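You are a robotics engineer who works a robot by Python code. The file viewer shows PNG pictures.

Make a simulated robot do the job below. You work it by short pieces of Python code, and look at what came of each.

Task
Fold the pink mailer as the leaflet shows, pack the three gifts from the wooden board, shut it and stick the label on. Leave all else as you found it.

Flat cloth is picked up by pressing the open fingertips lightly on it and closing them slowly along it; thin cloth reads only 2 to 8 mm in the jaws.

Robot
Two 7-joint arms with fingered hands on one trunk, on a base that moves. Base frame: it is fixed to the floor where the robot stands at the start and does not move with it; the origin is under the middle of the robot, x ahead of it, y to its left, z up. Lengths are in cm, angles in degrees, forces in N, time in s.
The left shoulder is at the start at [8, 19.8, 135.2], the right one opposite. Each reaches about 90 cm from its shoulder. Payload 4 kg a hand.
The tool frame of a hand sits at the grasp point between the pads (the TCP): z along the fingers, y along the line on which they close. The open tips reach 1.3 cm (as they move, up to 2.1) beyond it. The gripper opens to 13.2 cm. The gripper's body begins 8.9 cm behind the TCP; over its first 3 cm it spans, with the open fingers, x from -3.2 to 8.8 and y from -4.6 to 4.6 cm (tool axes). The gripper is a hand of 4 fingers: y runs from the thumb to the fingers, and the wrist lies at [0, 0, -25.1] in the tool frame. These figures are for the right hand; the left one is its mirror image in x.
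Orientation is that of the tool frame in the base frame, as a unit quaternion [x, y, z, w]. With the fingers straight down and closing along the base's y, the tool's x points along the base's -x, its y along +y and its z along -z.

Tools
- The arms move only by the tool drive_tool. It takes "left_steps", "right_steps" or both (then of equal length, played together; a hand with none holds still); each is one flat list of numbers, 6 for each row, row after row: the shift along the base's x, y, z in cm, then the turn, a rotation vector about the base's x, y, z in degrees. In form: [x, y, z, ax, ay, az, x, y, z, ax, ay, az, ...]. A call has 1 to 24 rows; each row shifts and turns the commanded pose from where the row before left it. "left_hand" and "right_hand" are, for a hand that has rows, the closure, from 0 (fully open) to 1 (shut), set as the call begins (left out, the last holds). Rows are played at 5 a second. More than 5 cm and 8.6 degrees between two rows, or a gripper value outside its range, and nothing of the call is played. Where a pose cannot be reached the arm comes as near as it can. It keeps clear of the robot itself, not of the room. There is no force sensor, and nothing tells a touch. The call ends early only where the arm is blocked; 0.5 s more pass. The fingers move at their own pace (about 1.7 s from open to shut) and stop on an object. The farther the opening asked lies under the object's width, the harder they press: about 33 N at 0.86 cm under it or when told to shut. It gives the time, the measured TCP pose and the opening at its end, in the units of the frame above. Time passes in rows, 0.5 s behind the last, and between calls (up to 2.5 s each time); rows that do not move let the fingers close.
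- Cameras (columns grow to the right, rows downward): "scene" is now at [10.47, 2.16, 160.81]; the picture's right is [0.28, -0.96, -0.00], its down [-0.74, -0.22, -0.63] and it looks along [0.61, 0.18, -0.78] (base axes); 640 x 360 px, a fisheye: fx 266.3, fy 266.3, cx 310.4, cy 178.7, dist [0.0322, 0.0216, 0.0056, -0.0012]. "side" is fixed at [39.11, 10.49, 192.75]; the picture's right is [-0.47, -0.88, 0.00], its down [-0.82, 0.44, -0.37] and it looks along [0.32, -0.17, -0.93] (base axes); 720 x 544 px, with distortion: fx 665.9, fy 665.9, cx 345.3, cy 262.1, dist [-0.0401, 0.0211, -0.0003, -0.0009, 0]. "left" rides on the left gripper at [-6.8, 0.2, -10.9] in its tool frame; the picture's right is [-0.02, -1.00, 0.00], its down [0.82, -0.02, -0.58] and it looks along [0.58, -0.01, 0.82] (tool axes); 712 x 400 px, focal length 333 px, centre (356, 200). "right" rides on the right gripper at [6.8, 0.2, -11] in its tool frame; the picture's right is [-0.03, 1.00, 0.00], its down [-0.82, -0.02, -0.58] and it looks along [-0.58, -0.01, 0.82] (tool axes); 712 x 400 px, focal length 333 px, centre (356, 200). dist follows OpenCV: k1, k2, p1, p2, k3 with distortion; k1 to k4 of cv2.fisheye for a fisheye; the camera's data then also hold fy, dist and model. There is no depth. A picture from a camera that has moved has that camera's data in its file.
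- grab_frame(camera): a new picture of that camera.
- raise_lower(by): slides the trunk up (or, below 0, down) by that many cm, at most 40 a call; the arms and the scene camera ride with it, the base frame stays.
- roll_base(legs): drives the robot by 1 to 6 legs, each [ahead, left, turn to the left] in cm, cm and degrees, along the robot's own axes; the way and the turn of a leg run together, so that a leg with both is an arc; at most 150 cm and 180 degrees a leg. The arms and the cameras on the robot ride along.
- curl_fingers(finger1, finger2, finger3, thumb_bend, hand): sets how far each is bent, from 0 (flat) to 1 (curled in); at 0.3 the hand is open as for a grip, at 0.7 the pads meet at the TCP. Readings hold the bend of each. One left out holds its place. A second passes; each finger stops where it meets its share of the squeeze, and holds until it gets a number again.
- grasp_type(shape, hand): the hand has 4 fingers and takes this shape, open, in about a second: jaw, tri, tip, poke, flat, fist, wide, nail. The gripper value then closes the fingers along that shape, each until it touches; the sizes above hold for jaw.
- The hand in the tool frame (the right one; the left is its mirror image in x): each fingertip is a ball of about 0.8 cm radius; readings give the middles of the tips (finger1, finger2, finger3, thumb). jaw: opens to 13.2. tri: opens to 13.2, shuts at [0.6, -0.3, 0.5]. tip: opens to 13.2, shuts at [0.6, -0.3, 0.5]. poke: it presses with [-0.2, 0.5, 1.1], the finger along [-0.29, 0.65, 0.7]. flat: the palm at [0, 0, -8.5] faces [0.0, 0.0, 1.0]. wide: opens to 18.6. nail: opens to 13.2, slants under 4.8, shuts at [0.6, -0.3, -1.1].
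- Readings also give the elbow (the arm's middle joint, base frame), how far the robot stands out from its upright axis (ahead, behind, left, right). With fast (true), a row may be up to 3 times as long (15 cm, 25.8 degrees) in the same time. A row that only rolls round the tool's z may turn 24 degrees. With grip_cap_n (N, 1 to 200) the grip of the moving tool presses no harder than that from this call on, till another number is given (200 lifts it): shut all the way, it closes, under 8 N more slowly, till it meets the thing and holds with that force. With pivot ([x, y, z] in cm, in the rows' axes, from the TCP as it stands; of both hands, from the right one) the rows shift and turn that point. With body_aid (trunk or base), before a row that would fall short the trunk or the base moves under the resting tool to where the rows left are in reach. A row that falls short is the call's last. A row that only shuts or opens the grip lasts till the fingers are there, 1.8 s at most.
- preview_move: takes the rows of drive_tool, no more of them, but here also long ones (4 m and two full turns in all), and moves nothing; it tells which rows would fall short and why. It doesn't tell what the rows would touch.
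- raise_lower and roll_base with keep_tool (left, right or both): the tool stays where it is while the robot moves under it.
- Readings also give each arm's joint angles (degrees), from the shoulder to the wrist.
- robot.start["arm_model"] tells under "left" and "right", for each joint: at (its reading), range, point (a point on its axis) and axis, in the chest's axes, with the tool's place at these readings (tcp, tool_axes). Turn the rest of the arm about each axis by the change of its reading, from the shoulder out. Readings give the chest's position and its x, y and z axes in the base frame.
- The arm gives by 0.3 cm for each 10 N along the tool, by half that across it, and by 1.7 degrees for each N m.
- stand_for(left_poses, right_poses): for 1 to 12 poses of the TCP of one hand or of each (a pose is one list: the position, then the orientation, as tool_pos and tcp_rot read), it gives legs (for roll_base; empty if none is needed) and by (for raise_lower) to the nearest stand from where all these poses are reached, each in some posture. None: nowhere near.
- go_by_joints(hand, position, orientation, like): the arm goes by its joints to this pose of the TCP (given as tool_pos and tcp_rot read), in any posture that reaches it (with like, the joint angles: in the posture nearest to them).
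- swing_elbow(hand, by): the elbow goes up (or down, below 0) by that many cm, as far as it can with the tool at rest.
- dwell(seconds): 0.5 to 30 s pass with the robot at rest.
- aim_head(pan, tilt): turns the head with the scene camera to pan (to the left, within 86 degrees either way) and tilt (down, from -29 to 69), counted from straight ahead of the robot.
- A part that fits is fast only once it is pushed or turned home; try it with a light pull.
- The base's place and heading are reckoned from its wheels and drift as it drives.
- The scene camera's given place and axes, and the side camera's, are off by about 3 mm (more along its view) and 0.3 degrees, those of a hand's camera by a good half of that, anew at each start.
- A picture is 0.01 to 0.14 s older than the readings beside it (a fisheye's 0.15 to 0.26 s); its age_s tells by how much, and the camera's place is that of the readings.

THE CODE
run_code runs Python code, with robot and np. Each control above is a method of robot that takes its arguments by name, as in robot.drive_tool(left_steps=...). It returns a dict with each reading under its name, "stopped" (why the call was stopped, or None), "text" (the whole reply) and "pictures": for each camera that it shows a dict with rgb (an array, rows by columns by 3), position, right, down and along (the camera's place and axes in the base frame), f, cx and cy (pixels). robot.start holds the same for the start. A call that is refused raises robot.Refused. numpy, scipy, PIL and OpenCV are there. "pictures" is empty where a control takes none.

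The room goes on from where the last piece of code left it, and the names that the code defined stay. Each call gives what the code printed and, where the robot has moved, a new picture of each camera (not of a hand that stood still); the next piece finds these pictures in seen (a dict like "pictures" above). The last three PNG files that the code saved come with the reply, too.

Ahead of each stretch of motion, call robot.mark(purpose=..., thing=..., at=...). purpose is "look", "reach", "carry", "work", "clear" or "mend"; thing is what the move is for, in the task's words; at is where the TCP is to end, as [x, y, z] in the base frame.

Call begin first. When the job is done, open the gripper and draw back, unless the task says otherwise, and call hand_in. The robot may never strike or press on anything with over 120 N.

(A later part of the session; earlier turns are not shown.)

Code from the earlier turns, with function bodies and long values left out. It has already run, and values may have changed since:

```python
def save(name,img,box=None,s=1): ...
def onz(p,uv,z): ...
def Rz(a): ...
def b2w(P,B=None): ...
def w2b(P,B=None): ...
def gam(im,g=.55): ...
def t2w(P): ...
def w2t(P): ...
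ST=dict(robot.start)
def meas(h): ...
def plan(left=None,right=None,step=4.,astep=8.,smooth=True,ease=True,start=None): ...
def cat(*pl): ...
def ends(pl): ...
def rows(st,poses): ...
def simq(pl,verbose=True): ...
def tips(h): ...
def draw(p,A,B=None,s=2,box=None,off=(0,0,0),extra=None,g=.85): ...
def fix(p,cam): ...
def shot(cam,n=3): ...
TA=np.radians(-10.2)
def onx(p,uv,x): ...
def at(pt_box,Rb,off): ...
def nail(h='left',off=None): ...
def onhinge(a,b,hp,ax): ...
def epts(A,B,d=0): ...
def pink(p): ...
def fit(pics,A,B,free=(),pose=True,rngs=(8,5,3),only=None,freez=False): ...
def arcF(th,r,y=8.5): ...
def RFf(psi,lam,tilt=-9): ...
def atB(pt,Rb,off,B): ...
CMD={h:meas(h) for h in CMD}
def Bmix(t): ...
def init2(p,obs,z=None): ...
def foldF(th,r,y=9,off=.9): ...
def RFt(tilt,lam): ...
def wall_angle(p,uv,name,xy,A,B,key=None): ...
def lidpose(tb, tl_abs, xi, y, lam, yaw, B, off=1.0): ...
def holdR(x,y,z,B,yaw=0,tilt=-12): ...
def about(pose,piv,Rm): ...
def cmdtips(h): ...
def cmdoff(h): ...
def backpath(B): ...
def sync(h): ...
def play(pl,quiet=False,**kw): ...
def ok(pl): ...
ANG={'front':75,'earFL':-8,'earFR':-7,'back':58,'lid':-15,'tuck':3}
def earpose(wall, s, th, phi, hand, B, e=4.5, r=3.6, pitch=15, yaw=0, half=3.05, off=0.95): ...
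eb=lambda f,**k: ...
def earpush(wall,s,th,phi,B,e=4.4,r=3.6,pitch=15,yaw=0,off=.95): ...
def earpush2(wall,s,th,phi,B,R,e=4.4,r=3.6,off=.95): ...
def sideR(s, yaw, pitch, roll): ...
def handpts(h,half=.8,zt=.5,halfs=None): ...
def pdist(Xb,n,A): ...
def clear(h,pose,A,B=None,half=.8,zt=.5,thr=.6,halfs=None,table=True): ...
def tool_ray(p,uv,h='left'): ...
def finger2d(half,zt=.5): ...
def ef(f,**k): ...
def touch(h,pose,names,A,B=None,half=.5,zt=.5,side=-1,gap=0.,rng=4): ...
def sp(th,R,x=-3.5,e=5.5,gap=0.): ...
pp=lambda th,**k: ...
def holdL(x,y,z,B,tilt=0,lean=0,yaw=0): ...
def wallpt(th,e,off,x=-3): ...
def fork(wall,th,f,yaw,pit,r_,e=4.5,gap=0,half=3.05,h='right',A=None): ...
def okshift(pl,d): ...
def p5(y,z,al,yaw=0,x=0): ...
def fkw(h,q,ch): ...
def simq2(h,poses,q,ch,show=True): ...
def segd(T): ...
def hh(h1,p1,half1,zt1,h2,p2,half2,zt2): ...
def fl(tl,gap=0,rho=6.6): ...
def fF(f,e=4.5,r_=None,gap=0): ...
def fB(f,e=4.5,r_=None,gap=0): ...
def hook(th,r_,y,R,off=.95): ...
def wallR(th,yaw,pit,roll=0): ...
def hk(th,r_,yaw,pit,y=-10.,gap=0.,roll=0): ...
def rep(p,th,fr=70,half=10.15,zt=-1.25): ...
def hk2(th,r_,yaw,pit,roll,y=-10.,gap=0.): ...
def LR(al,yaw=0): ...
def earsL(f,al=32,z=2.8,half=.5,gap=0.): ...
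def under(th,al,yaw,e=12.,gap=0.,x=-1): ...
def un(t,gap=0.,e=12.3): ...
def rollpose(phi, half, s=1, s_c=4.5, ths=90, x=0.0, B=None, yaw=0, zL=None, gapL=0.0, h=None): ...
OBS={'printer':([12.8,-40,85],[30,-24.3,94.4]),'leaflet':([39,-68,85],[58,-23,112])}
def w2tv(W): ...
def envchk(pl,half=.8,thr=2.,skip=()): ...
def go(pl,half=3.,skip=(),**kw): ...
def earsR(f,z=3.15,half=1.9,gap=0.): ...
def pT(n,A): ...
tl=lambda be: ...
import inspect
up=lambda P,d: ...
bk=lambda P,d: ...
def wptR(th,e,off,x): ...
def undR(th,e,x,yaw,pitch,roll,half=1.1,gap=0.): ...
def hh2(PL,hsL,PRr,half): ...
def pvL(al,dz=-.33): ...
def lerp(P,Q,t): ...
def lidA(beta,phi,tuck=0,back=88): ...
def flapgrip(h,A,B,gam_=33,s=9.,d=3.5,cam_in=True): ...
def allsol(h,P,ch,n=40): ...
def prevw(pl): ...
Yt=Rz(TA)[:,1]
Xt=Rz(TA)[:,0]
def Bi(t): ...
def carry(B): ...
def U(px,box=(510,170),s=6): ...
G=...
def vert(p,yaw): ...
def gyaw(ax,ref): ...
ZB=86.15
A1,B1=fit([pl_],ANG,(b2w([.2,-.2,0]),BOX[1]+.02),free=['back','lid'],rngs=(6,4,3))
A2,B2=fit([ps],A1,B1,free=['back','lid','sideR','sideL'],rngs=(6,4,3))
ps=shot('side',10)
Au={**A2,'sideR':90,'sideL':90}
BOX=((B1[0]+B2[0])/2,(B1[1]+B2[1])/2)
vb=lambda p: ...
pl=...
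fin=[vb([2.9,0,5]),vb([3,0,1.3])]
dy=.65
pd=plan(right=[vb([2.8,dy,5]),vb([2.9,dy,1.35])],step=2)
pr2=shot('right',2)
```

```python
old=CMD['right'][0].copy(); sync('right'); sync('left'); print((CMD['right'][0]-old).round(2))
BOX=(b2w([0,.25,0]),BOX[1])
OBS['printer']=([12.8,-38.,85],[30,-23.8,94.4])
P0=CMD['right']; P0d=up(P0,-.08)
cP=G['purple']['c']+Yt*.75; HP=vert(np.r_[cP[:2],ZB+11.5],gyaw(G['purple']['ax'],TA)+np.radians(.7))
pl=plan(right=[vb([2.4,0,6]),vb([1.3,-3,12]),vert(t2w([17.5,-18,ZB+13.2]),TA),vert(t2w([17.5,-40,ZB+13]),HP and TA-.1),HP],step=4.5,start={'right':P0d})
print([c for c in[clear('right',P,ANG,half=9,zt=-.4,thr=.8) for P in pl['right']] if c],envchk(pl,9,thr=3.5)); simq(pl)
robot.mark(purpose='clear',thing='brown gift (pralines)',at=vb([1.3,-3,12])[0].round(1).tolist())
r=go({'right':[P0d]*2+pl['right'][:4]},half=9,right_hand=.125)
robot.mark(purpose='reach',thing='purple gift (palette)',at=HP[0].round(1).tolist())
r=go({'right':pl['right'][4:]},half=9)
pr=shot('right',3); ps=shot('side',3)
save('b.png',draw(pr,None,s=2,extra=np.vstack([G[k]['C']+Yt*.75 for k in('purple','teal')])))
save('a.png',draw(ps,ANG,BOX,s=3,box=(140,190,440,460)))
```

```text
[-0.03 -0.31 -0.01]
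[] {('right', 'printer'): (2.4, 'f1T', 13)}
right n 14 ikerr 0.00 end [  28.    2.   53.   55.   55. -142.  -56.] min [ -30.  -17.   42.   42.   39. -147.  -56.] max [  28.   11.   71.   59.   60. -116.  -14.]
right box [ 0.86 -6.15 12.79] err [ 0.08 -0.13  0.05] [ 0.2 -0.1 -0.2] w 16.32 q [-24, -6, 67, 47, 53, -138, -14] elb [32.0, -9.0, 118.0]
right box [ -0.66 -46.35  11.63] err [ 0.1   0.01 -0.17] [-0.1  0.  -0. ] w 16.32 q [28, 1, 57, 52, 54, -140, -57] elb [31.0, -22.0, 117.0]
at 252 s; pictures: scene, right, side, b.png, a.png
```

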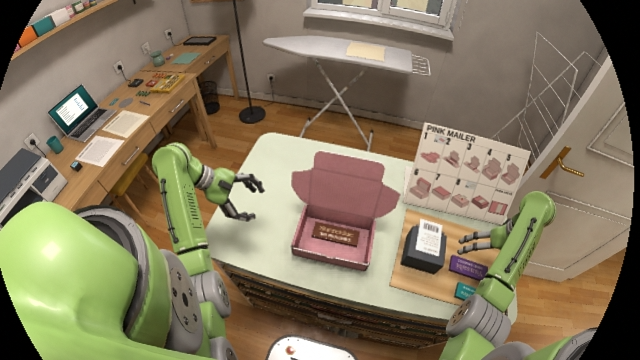

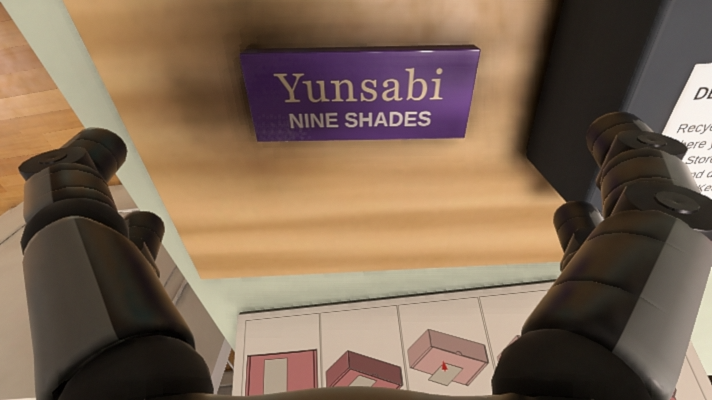

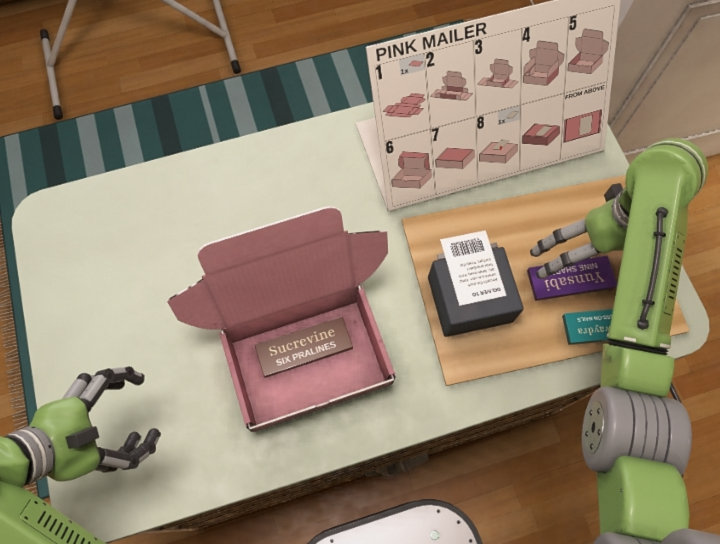

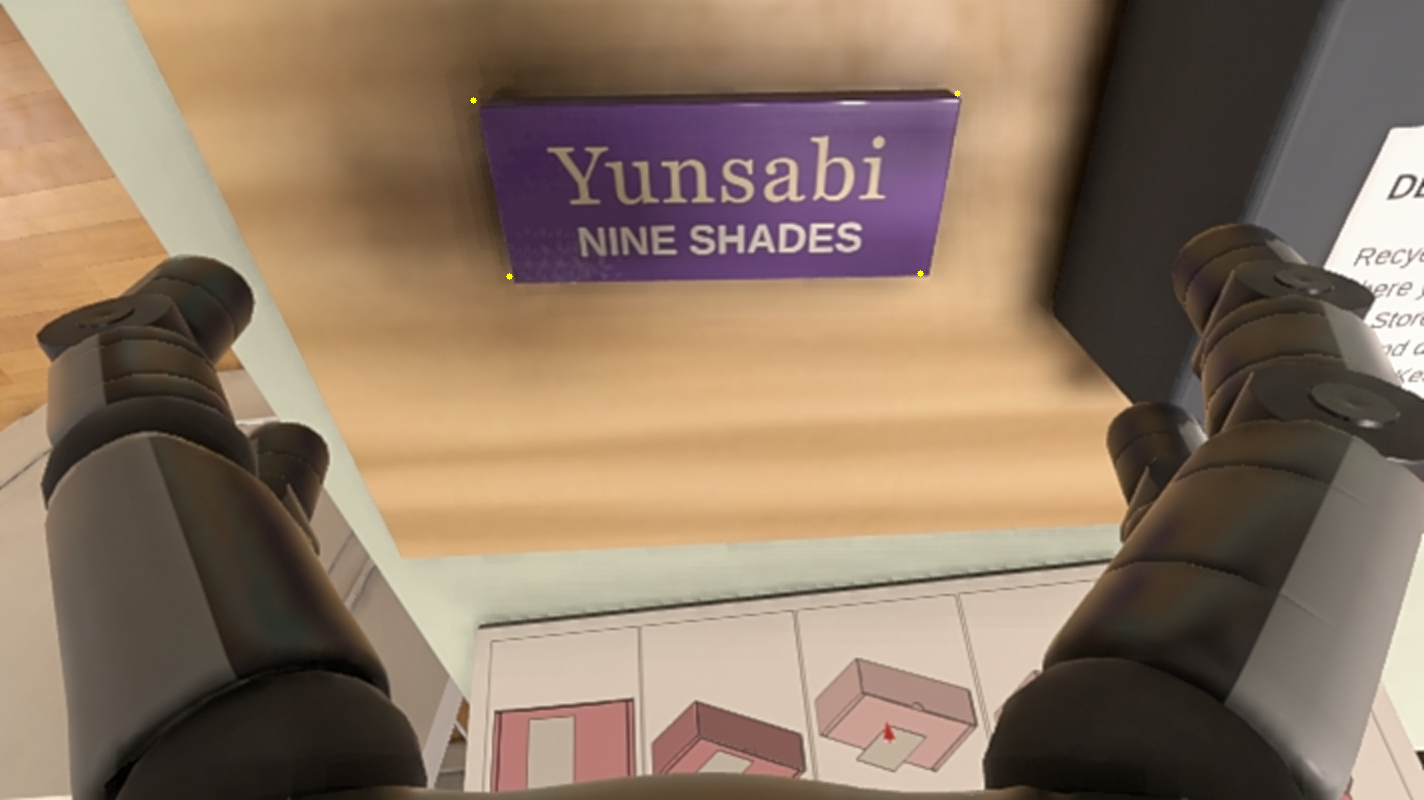

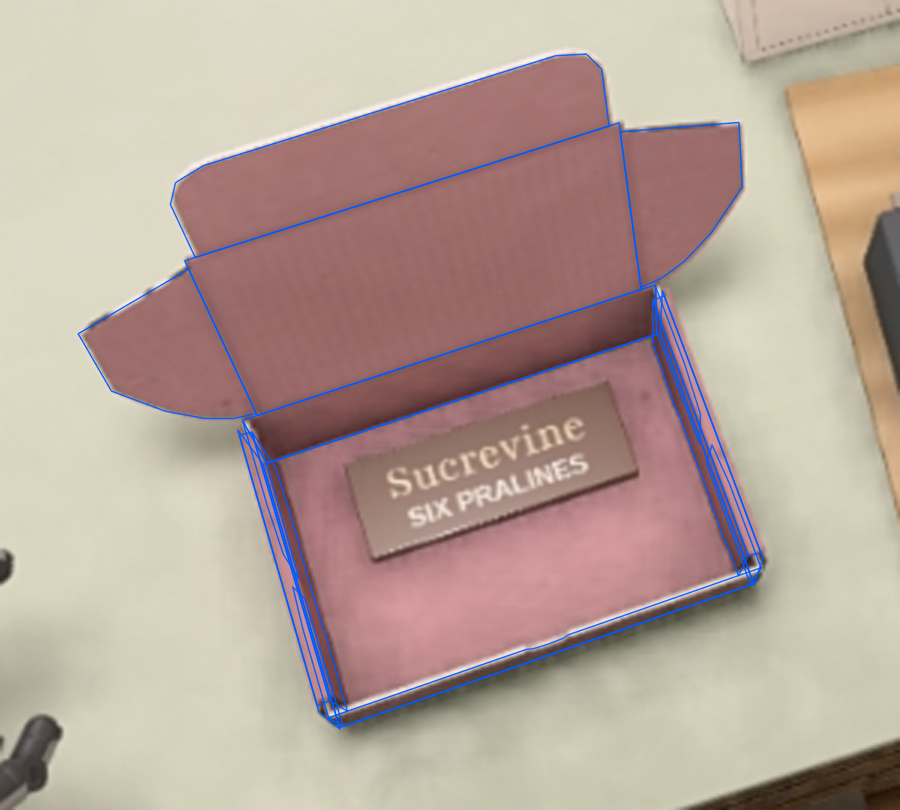

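```python
def handcorners(p,px,L):
    px=[(np.array(q)+.5)/2-.5 for q in px]; best=None
    for z in np.arange(86.8,89,.02):
        C=np.array([onz(p,q,z)[0] for q in px]); l=(np.linalg.norm(C[0]-C[1])+np.linalg.norm(C[2]-C[3]))/2
        if best is None or abs(l-L)<best[0]: best=(abs(l-L),C)
    C=best[1]; ax=C[1]-C[0]+C[2]-C[3]; return C,ax/np.linalg.norm(ax)
C,ax=handcorners(pr,[(481,104),(960,98),(930,275),(515,283)],13.95); print(w2t(C).round(2),np.linalg.norm(C[1]-C[2]))
GP=vert(np.r_[C.mean(0)[:2],87.62],gyaw(ax,TA)); print(np.degrees(gyaw(ax,TA)-TA), w2t(onz(pr,(528,156),ZB+.2)[0]))
pl=plan(right=[up(GP,5),GP],step=2.8); print(envchk(pl,9,thr=3,skip=('table',)))
r=go(pl,half=9,skip=('table','printer'))
pr2=shot('right',2); save('a.png',draw(pr2,None,s=1.5,extra=C)); print(w2t(tips('right')).round(2))
```

```text
[[ 13.96 -55.03  87.68]
 [ 15.96 -41.31  87.68]
 [ 21.44 -42.    87.68]
 [ 19.55 -55.9   87.68]] 5.522777010250196
-8.008296511808007 [ 24.3679066  -36.95885881  86.35      ]
{('right', 'printer'): (0.6, 'f1T', 4)}
right box [ -0.68 -46.06   1.89] err [-0.03  0.12  0.12] [0.1 0.2 0. ] w 16.32 q [28, 4, 40, 54, 42, -121, -68] elb [30.0, -21.0, 112.0]
[[ 17.16 -39.44  88.28]
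 [ 20.7  -39.82  88.29]
 [ 18.19 -57.54  88.29]
 [ 14.61 -57.13  88.26]]
at 254 s; pictures: scene, right, side, a.png
```

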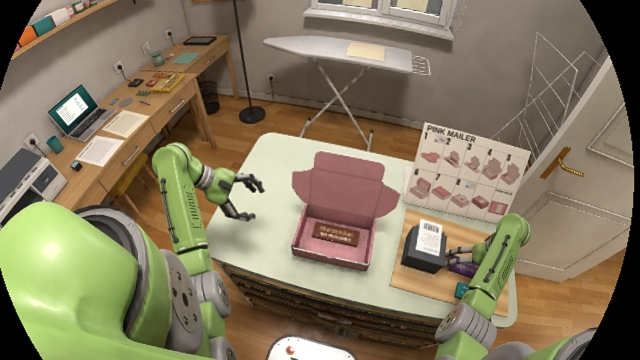

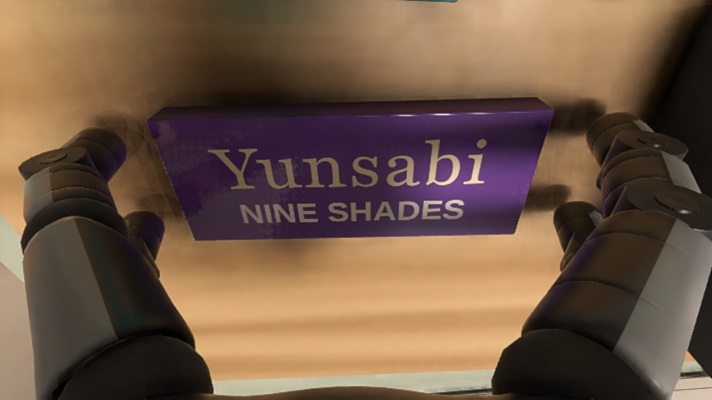

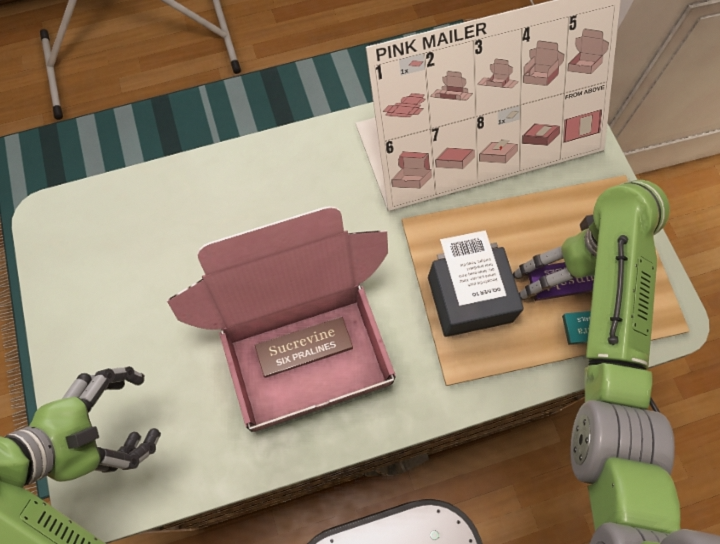

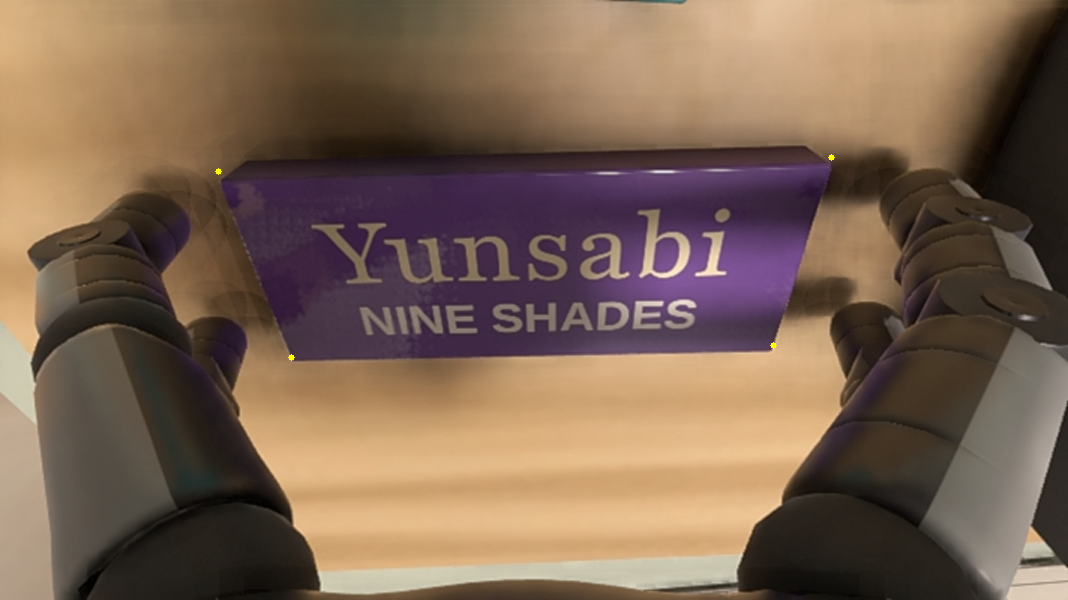

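```python
GP2=(GP[0]+Xt*.15-Yt*.1+[0,0,-.28],GP[1])
r=go({'right':[GP2]*4},half=8,right_hand=.36,grip_cap_n=10,skip=('table','printer'))
print(w2t(tips('right')).round(2)); zg=meas('right')[0][2]
if 13.3<ST['right_width']<14.5:
    robot.mark(purpose='carry',thing='purple gift (palette)',at=b2w([-3.1,0,1.4]).round(1).tolist())
    r=go({'right':[up(GP2,1),up(GP2,3),up(GP2,5.5)]},half=8,skip=('table','printer'))
pr2=shot('right',2); save('a.png',draw(pr2,None,s=1.5))
```

```text
right box [ -0.49 -46.12   1.82] err [0.02 0.16 0.33] [0.1 0.1 0. ] w 13.67 q [28, 5, 39, 53, 41, -120, -69] elb [30.0, -22.0, 112.0]
[[ 17.14 -40.75  87.24]
 [ 20.69 -41.26  87.32]
 [ 18.66 -56.45  87.37]
 [ 15.06 -55.85  87.28]]
right box [ -0.66 -46.2    7.15] err [-0.15  0.08  0.16] [0.  0.2 0. ] w 13.11 q [28, 2, 49, 54, 48, -132, -62] elb [31.0, -22.0, 114.0]
at 257 s; pictures: scene, right, side, a.png
```

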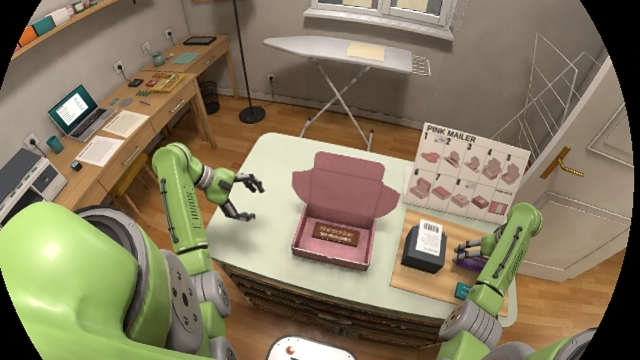

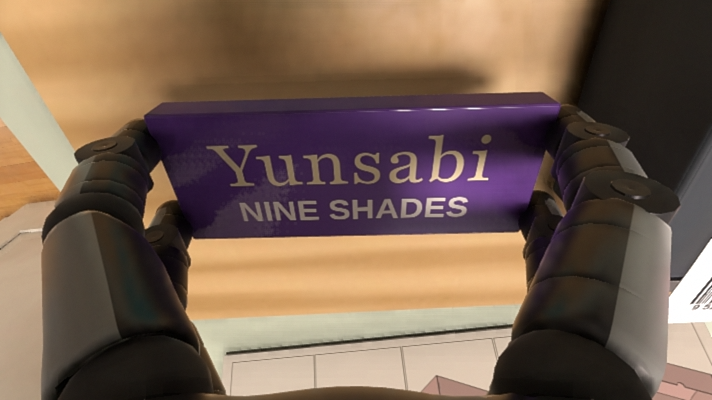

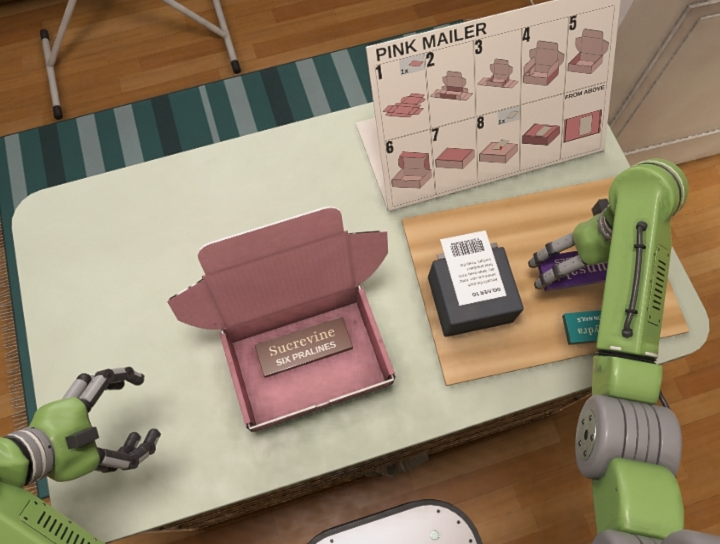

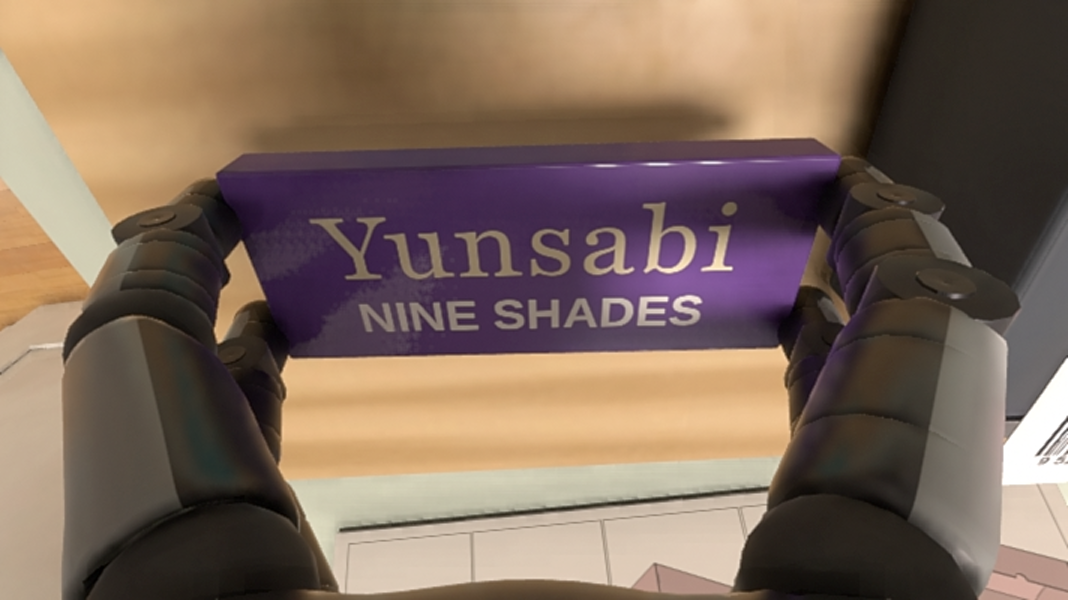

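```python
P0=CMD['right']
pl=plan(right=[(P0[0]+[0,0,5.5],P0[1]),vert(t2w([16.5,-42,ZB+14]),TA-.11),vert(t2w([15,-20,ZB+13.5]),TA-.02),vb([-2.6,-3,11]),vb([-3.0,0,6.5])],step=4)
pd=plan(right=[vb([-3.05,0,1.5])],step=2,start=ends(pl))
pl=cat(pl,pd)
print([c for c in[clear('right',P,ANG,half=7.7,zt=.4,thr=1.) for P in pl['right']] if c],envchk(pl,7.7,thr=3.5)); simq(pl)
r=go(pl,half=7.7)
pr2=shot('right',2); save('a.png',draw(pr2,ANG,BOX,s=1.5)); print(w2b(tips('right')).round(2))
```

```text
[{'floor': ('f1T', 0.9)}, {'floor': ('f1T', 0.1), 'TABLE': ('f1T', 0.3)}] {('right', 'printer'): (2.0, 'f1T', 0)}
right n 19 ikerr 0.01 end [ -33.   -4.   52.   47.   39. -117.  -19.] min [ -33.  -25.   51.   47.   39. -149.  -60.] max [  28.    2.   79.   58.   61. -117.  -11.]
right box [-2.92 -0.03  1.54] err [ 0.13 -0.03  0.04] [ 0.2  0.4 -0.2] w 13.1 q [-33, -6, 57, 43, 38, -115, -20] elb [31.0, -7.0, 114.0]
[[-4.7   7.46  1.19]
 [-1.17  7.45  1.13]
 [-1.08 -7.81  1.22]
 [-4.73 -7.69  1.14]]
at 261 s; pictures: scene, right, side, a.png
```

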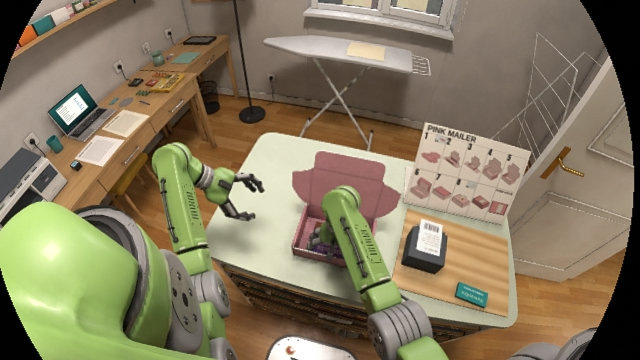

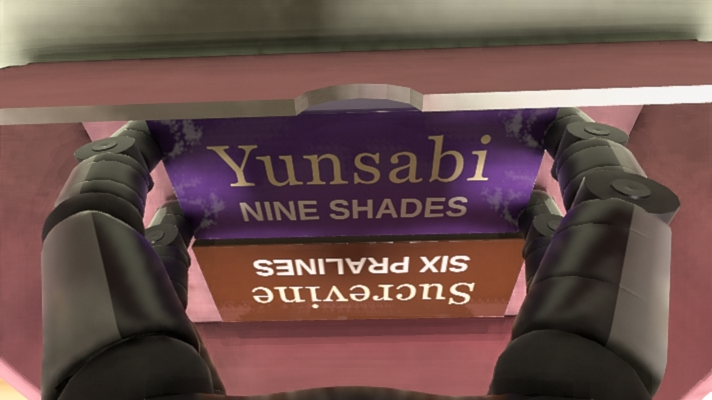

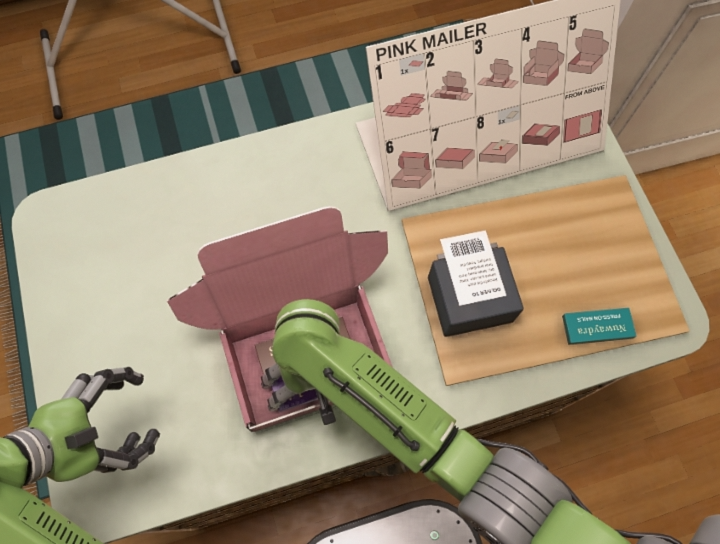

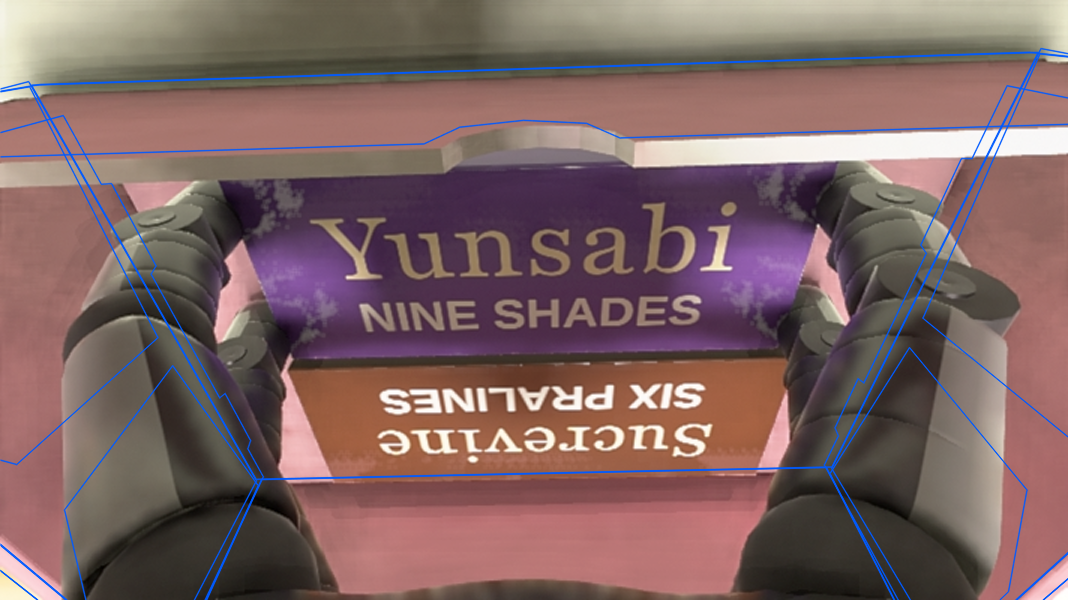

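```python
P0=CMD['right']
cT=G['teal']['c']+Yt*.85+Xt*.1; HT=vert(np.r_[cT[:2],ZB+9],gyaw(G['teal']['ax'],TA)+np.radians(.3))
pl=plan(right=[vb([-3,0,6]),vb([-3.3,-3,11.5]),vert(t2w([11.5,-18,ZB+12.5]),TA-.02),vert(t2w([9,-40,ZB+12]),TA-.15),HT],step=4.5)
print([c for c in[clear('right',P,ANG,half=8.4,zt=0,thr=.8) for P in pl['right']] if c],envchk(pl,8.4,thr=3.5)); simq(pl)
robot.mark(purpose='clear',thing='purple gift (palette)',at=pl['right'][3][0].round(1).tolist())
r=go({'right':[P0]*2+pl['right'][:4]},half=8.4,right_hand=.19)
robot.mark(purpose='reach',thing='teal gift (press-on nails)',at=HT[0].round(1).tolist())
r=go({'right':pl['right'][4:]},half=8.4,right_hand=.28)
pr=shot('right',3); ps=shot('side',3)
save('b.png',draw(pr,None,s=2,extra=G['teal']['C']+Yt*.85))
save('a.png',draw(ps,ANG,BOX,s=3,box=(140,190,440,460)))
```

```text
[] {('right', 'printer'): (1.3, 'f2T', 12)}
right n 14 ikerr 0.00 end [  35.  -20.   67.   62.   53. -139.  -61.] min [ -33.  -40.   60.   43.   40. -145.  -61.] max [  35.   -7.   85.   67.   58. -119.  -12.]
right box [-4.29 -7.05 12.5 ] err [-0.2  -0.15  0.23] [ 0.1 -0.3  0.1] w 15.02 q [-26, -23, 82, 49, 52, -137, -14] elb [27.0, -10.0, 118.0]
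STOPPED: stopped in row 6 (right hand): the arm was blocked (arm near the robot's body); the commanded pose is now the measured one
!! ["stopped in row 6 (right hand): the arm was blocked (arm near the robot's body); the commanded pose is now the measured one"]
right box [ -7.89 -23.73  12.87] err [-0.09  0.11  0.01] [0. 0. 0.] w 13.2 q [0, -43, 88, 64, 55, -140, -32] elb [21.0, -12.0, 117.0]
Traceback (most recent call last):
  File "code177", line 8, in <module>
    r=go({'right':pl['right'][4:]},half=8.4,right_hand=.28)
  File "code125", line 24, in go
    return _go(pl,**kw)
  File "code54", line 27, in go
    assert ok(pl); r=play(pl,**kw); assert not r['bad']; return r
                                           ^^^^^^^^^^^^
AssertionError
at 265 s; pictures: scene, right, side
```

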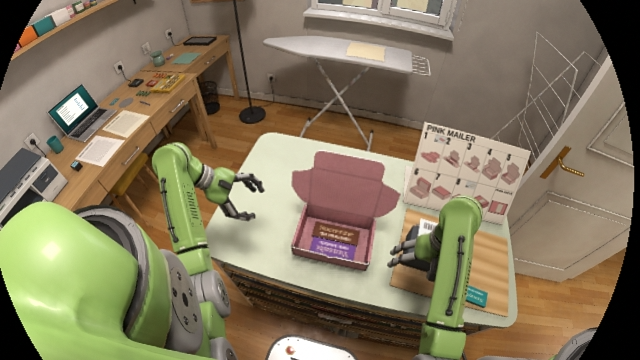

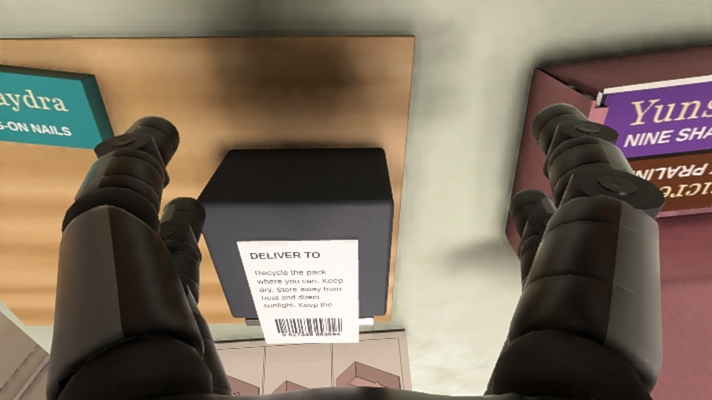

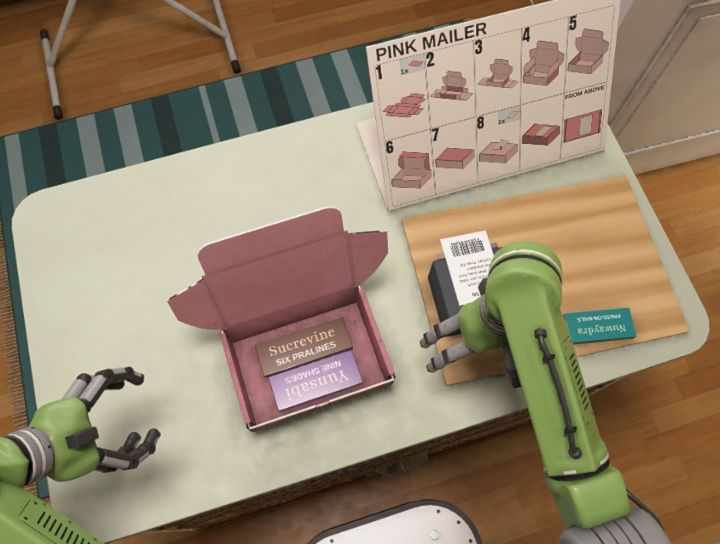

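```python
prL=shot('right',6); save('c.png',gam(prL['rgb'],.8),box=(190,130,420,360),s=4)
pl=plan(right=[vert(t2w([13.5,-32,ZB+12.5]),TA-.1),vert(t2w([12.5,-43,ZB+11.8]),TA-.17),HT],step=4)
print(envchk(pl,7.4,thr=3.5)); simq(pl)
robot.mark(purpose='reach',thing='teal gift (press-on nails)',at=HT[0].round(1).tolist())
r=go(pl,half=7.4,right_hand=.28)
pr=shot('right',3); ps=shot('side',3)
save('b.png',draw(pr,None,s=2,extra=G['teal']['C']+Yt*.85))
```

```text
{('right', 'printer'): (1.7, 'f2T', 5)}
right n 8 ikerr 0.00 end [  36.  -22.   71.   58.   51. -137.  -63.] min [   2.  -39.   71.   54.   51. -141.  -63.] max [  36.  -22.   87.   61.   55. -137.  -33.]
right box [ -9.95 -46.84   9.4 ] err [-0.09 -0.03  0.1 ] [ 0.2 -0.2  0.1] w 13.2 q [36, -23, 72, 58, 52, -137, -63] elb [24.0, -18.0, 115.0]
at 267 s; pictures: scene, right, side, c.png, b.png
```

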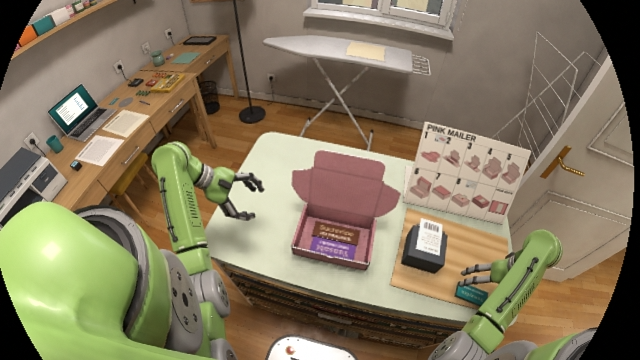

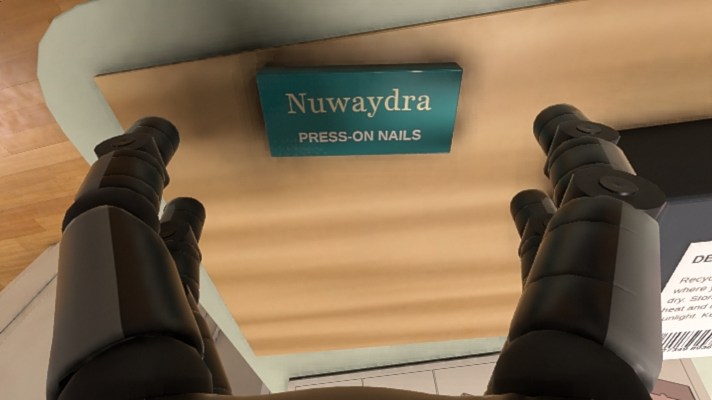

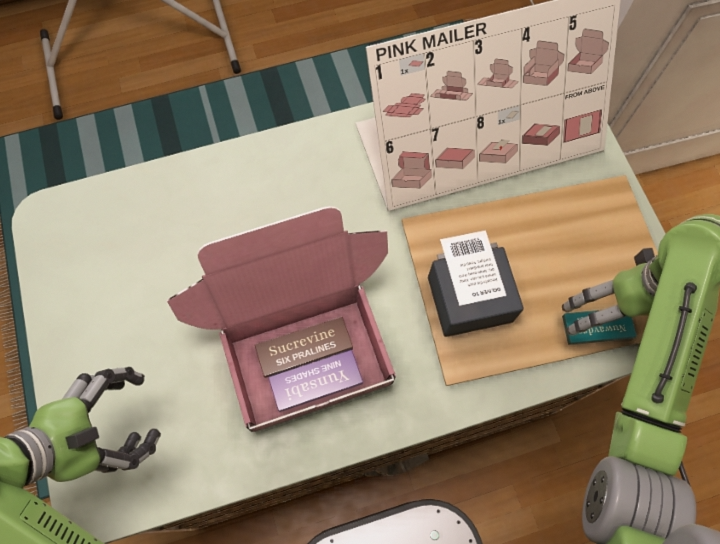

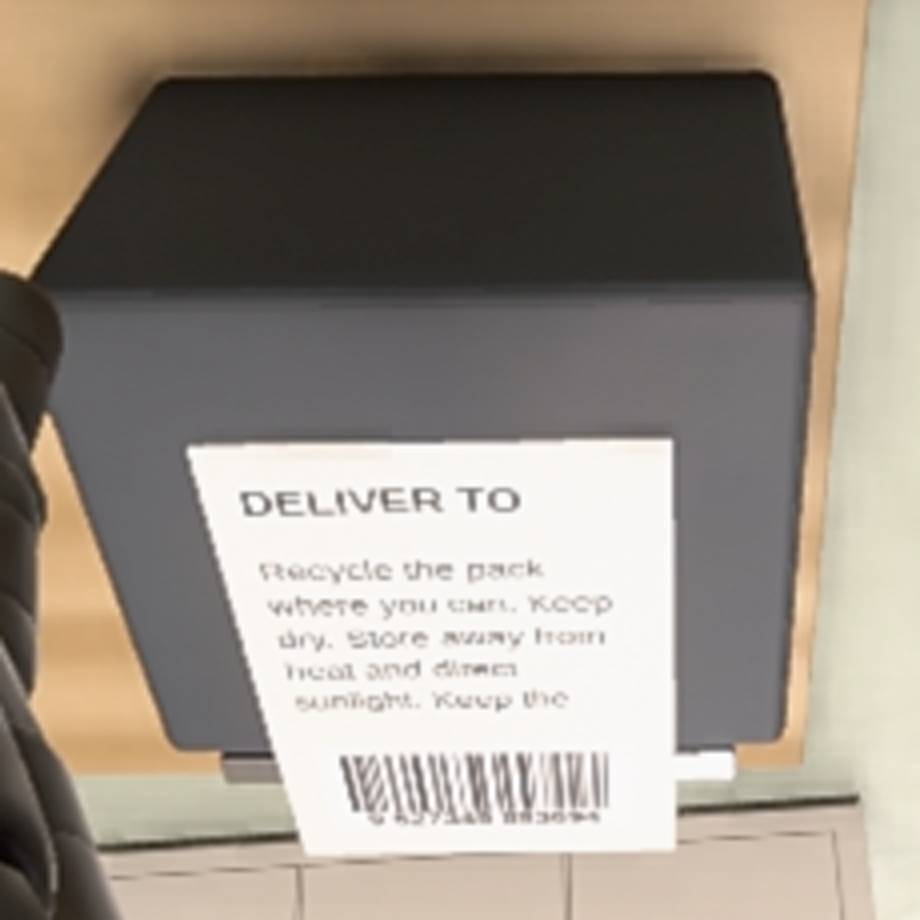

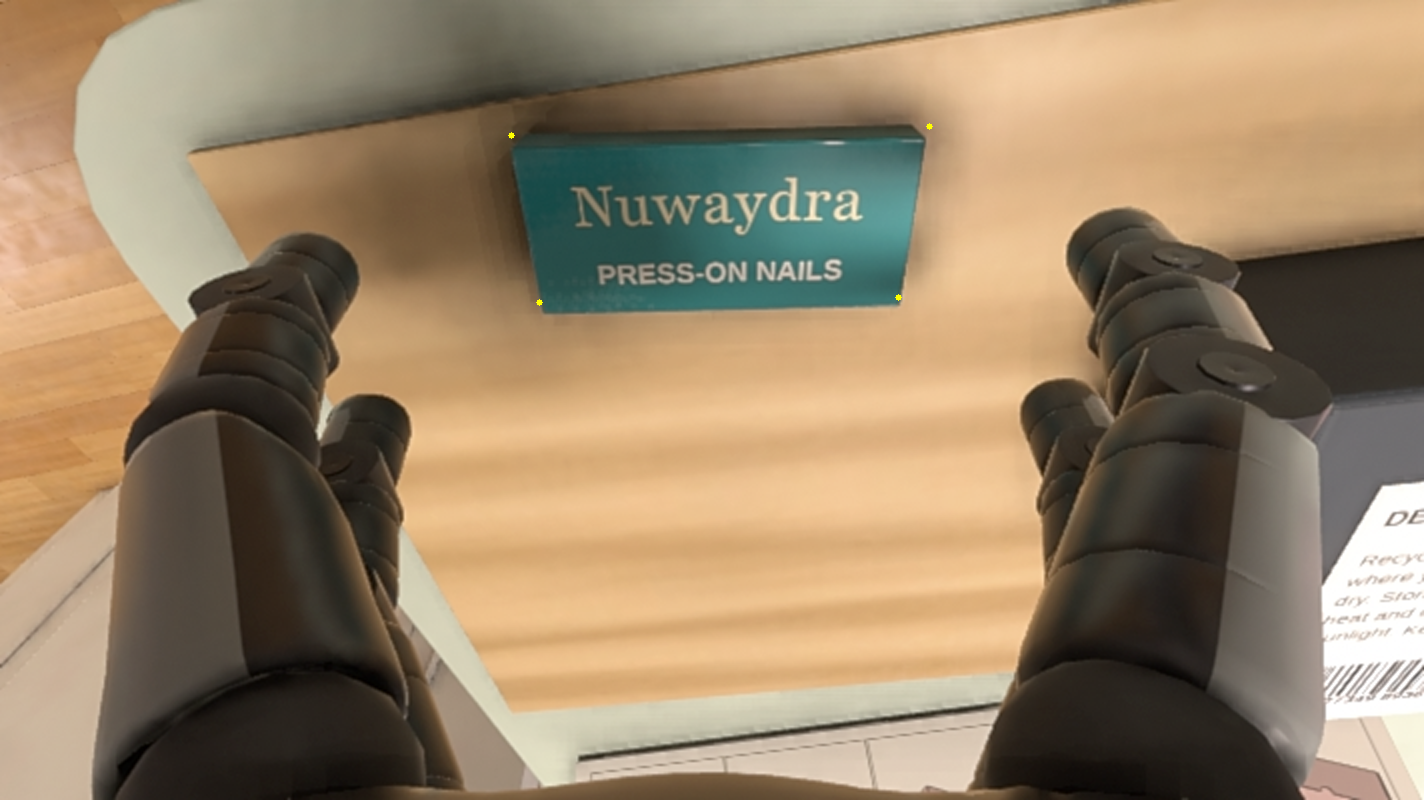

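```python
prT=pr
C,ax=handcorners(pr,[(512,149),(924,138),(901,305),(542,313)],11.0); print(w2t(C).round(2),np.linalg.norm(C[1]-C[2]))
GP=vert(np.r_[C.mean(0)[:2],87.62]+Xt*.1,gyaw(ax,TA))
r=go(plan(right=[up(GP,4),GP],step=2.5),half=7.4,skip=('table',))
print(w2t(tips('right')).round(2))
r=go({'right':[GP]*4},half=6.4,right_hand=.52,grip_cap_n=10,skip=('table',))
print(w2t(tips('right')).round(2)); zg=meas('right')[0][2]
if 10.2<ST['right_width']<11.6:
    robot.mark(purpose='carry',thing='teal gift (press-on nails)',at=b2w([0,0,3]).round(1).tolist())
    r=go({'right':[up(GP,1),up(GP,3),up(GP,5.5)]},half=6.4,skip=('table',))
pr2=shot('right',2); save('a.png',draw(pr2,None,s=1.5))
```

```text
[[  5.15 -54.36  87.68]
 [  7.36 -43.65  87.68]
 [ 12.2  -44.57  87.68]
 [  9.94 -55.4   87.68]] 4.92179715079878
right box [ -9.49 -46.86   1.94] err [ 0.15 -0.    0.17] [-0.1 -0.3  0. ] w 13.21 q [36, -18, 58, 58, 42, -122, -72] elb [24.0, -18.0, 112.0]
[[  8.67 -41.83  87.24]
 [ 12.2  -42.52  87.37]
 [  9.16 -57.24  87.21]
 [  5.69 -56.4   87.25]]
right box [ -9.43 -46.8    2.17] err [0.21 0.06 0.4 ] [-0.  -0.3  0. ] w 10.56 q [36, -18, 58, 58, 42, -122, -72] elb [24.0, -18.0, 112.0]
[[  8.35 -43.22  87.56]
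 [ 11.9  -43.99  87.47]
 [  9.47 -55.82  87.49]
 [  5.91 -55.25  87.36]]
right box [ -9.6  -47.11   7.06] err [ 0.04 -0.25 -0.21] [-0.  -0.2  0. ] w 10.49 q [36, -21, 68, 58, 48, -132, -66] elb [24.0, -18.0, 114.0]
at 271 s; pictures: scene, right, side, a.png
```

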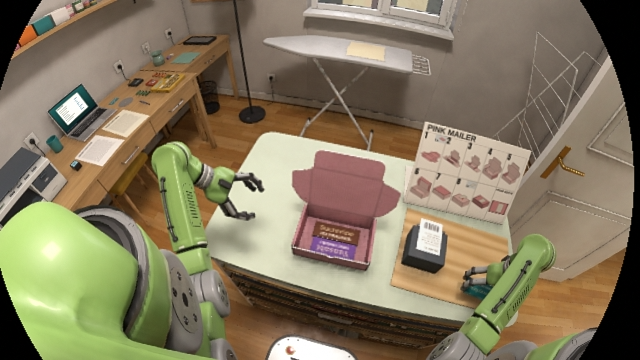

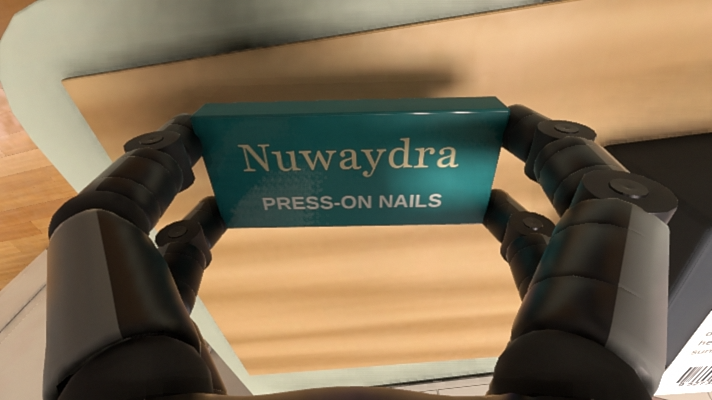

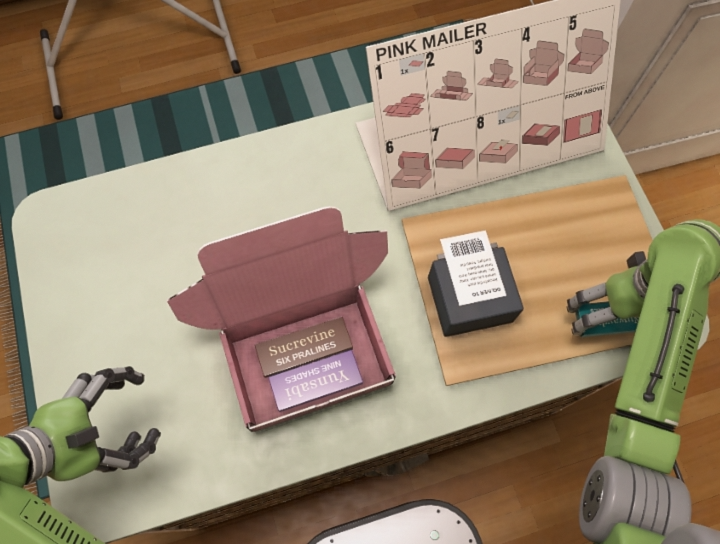

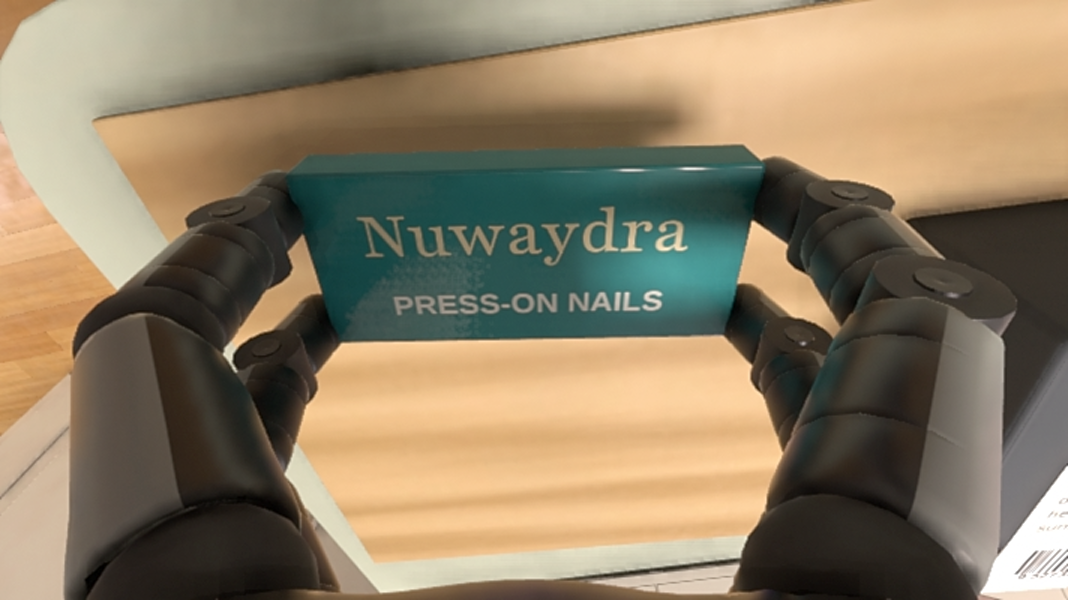

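```python
P0=CMD['right']
pl=plan(right=[vert(t2w([11.5,-49,ZB+11.5]),TA-.19),vert(t2w([16,-41,ZB+13.8]),TA-.13),vert(t2w([17.5,-20,ZB+13.5]),TA),vb([0,-3,11.5]),vb([0,0,7])],step=4)
pl=cat(pl,plan(right=[vb([0,0,3.15])],step=1.8,start=ends(pl)))
print([c for c in[clear('right',P,ANG,half=6.3,thr=1.) for P in pl['right']] if c],envchk(pl,6.3,thr=3.5)); simq(pl)
r=go(pl,half=6.3)
pr2=shot('right',2); save('a.png',draw(pr2,ANG,BOX,s=1.5)); print(w2b(tips('right')).round(2))
```

```text
[] {}
right n 20 ikerr 0.02 end [ -31.    1.   58.   35.   38. -114.  -23.] min [ -31.  -21.   58.   35.   38. -142.  -63.] max [  34.    1.   84.   56.   56. -114.  -16.]
right box [0.02 0.22 3.12] err [ 0.02  0.22 -0.03] [ 0.1 -0.2  0. ] w 10.46 q [-31, -1, 61, 33, 37, -113, -23] elb [33.0, -6.0, 116.0]
[[-1.85  6.18  2.67]
 [ 1.78  6.14  2.57]
 [ 1.8  -5.93  2.58]
 [-1.79 -6.11  2.46]]
at 275 s; pictures: scene, right, side, a.png
```

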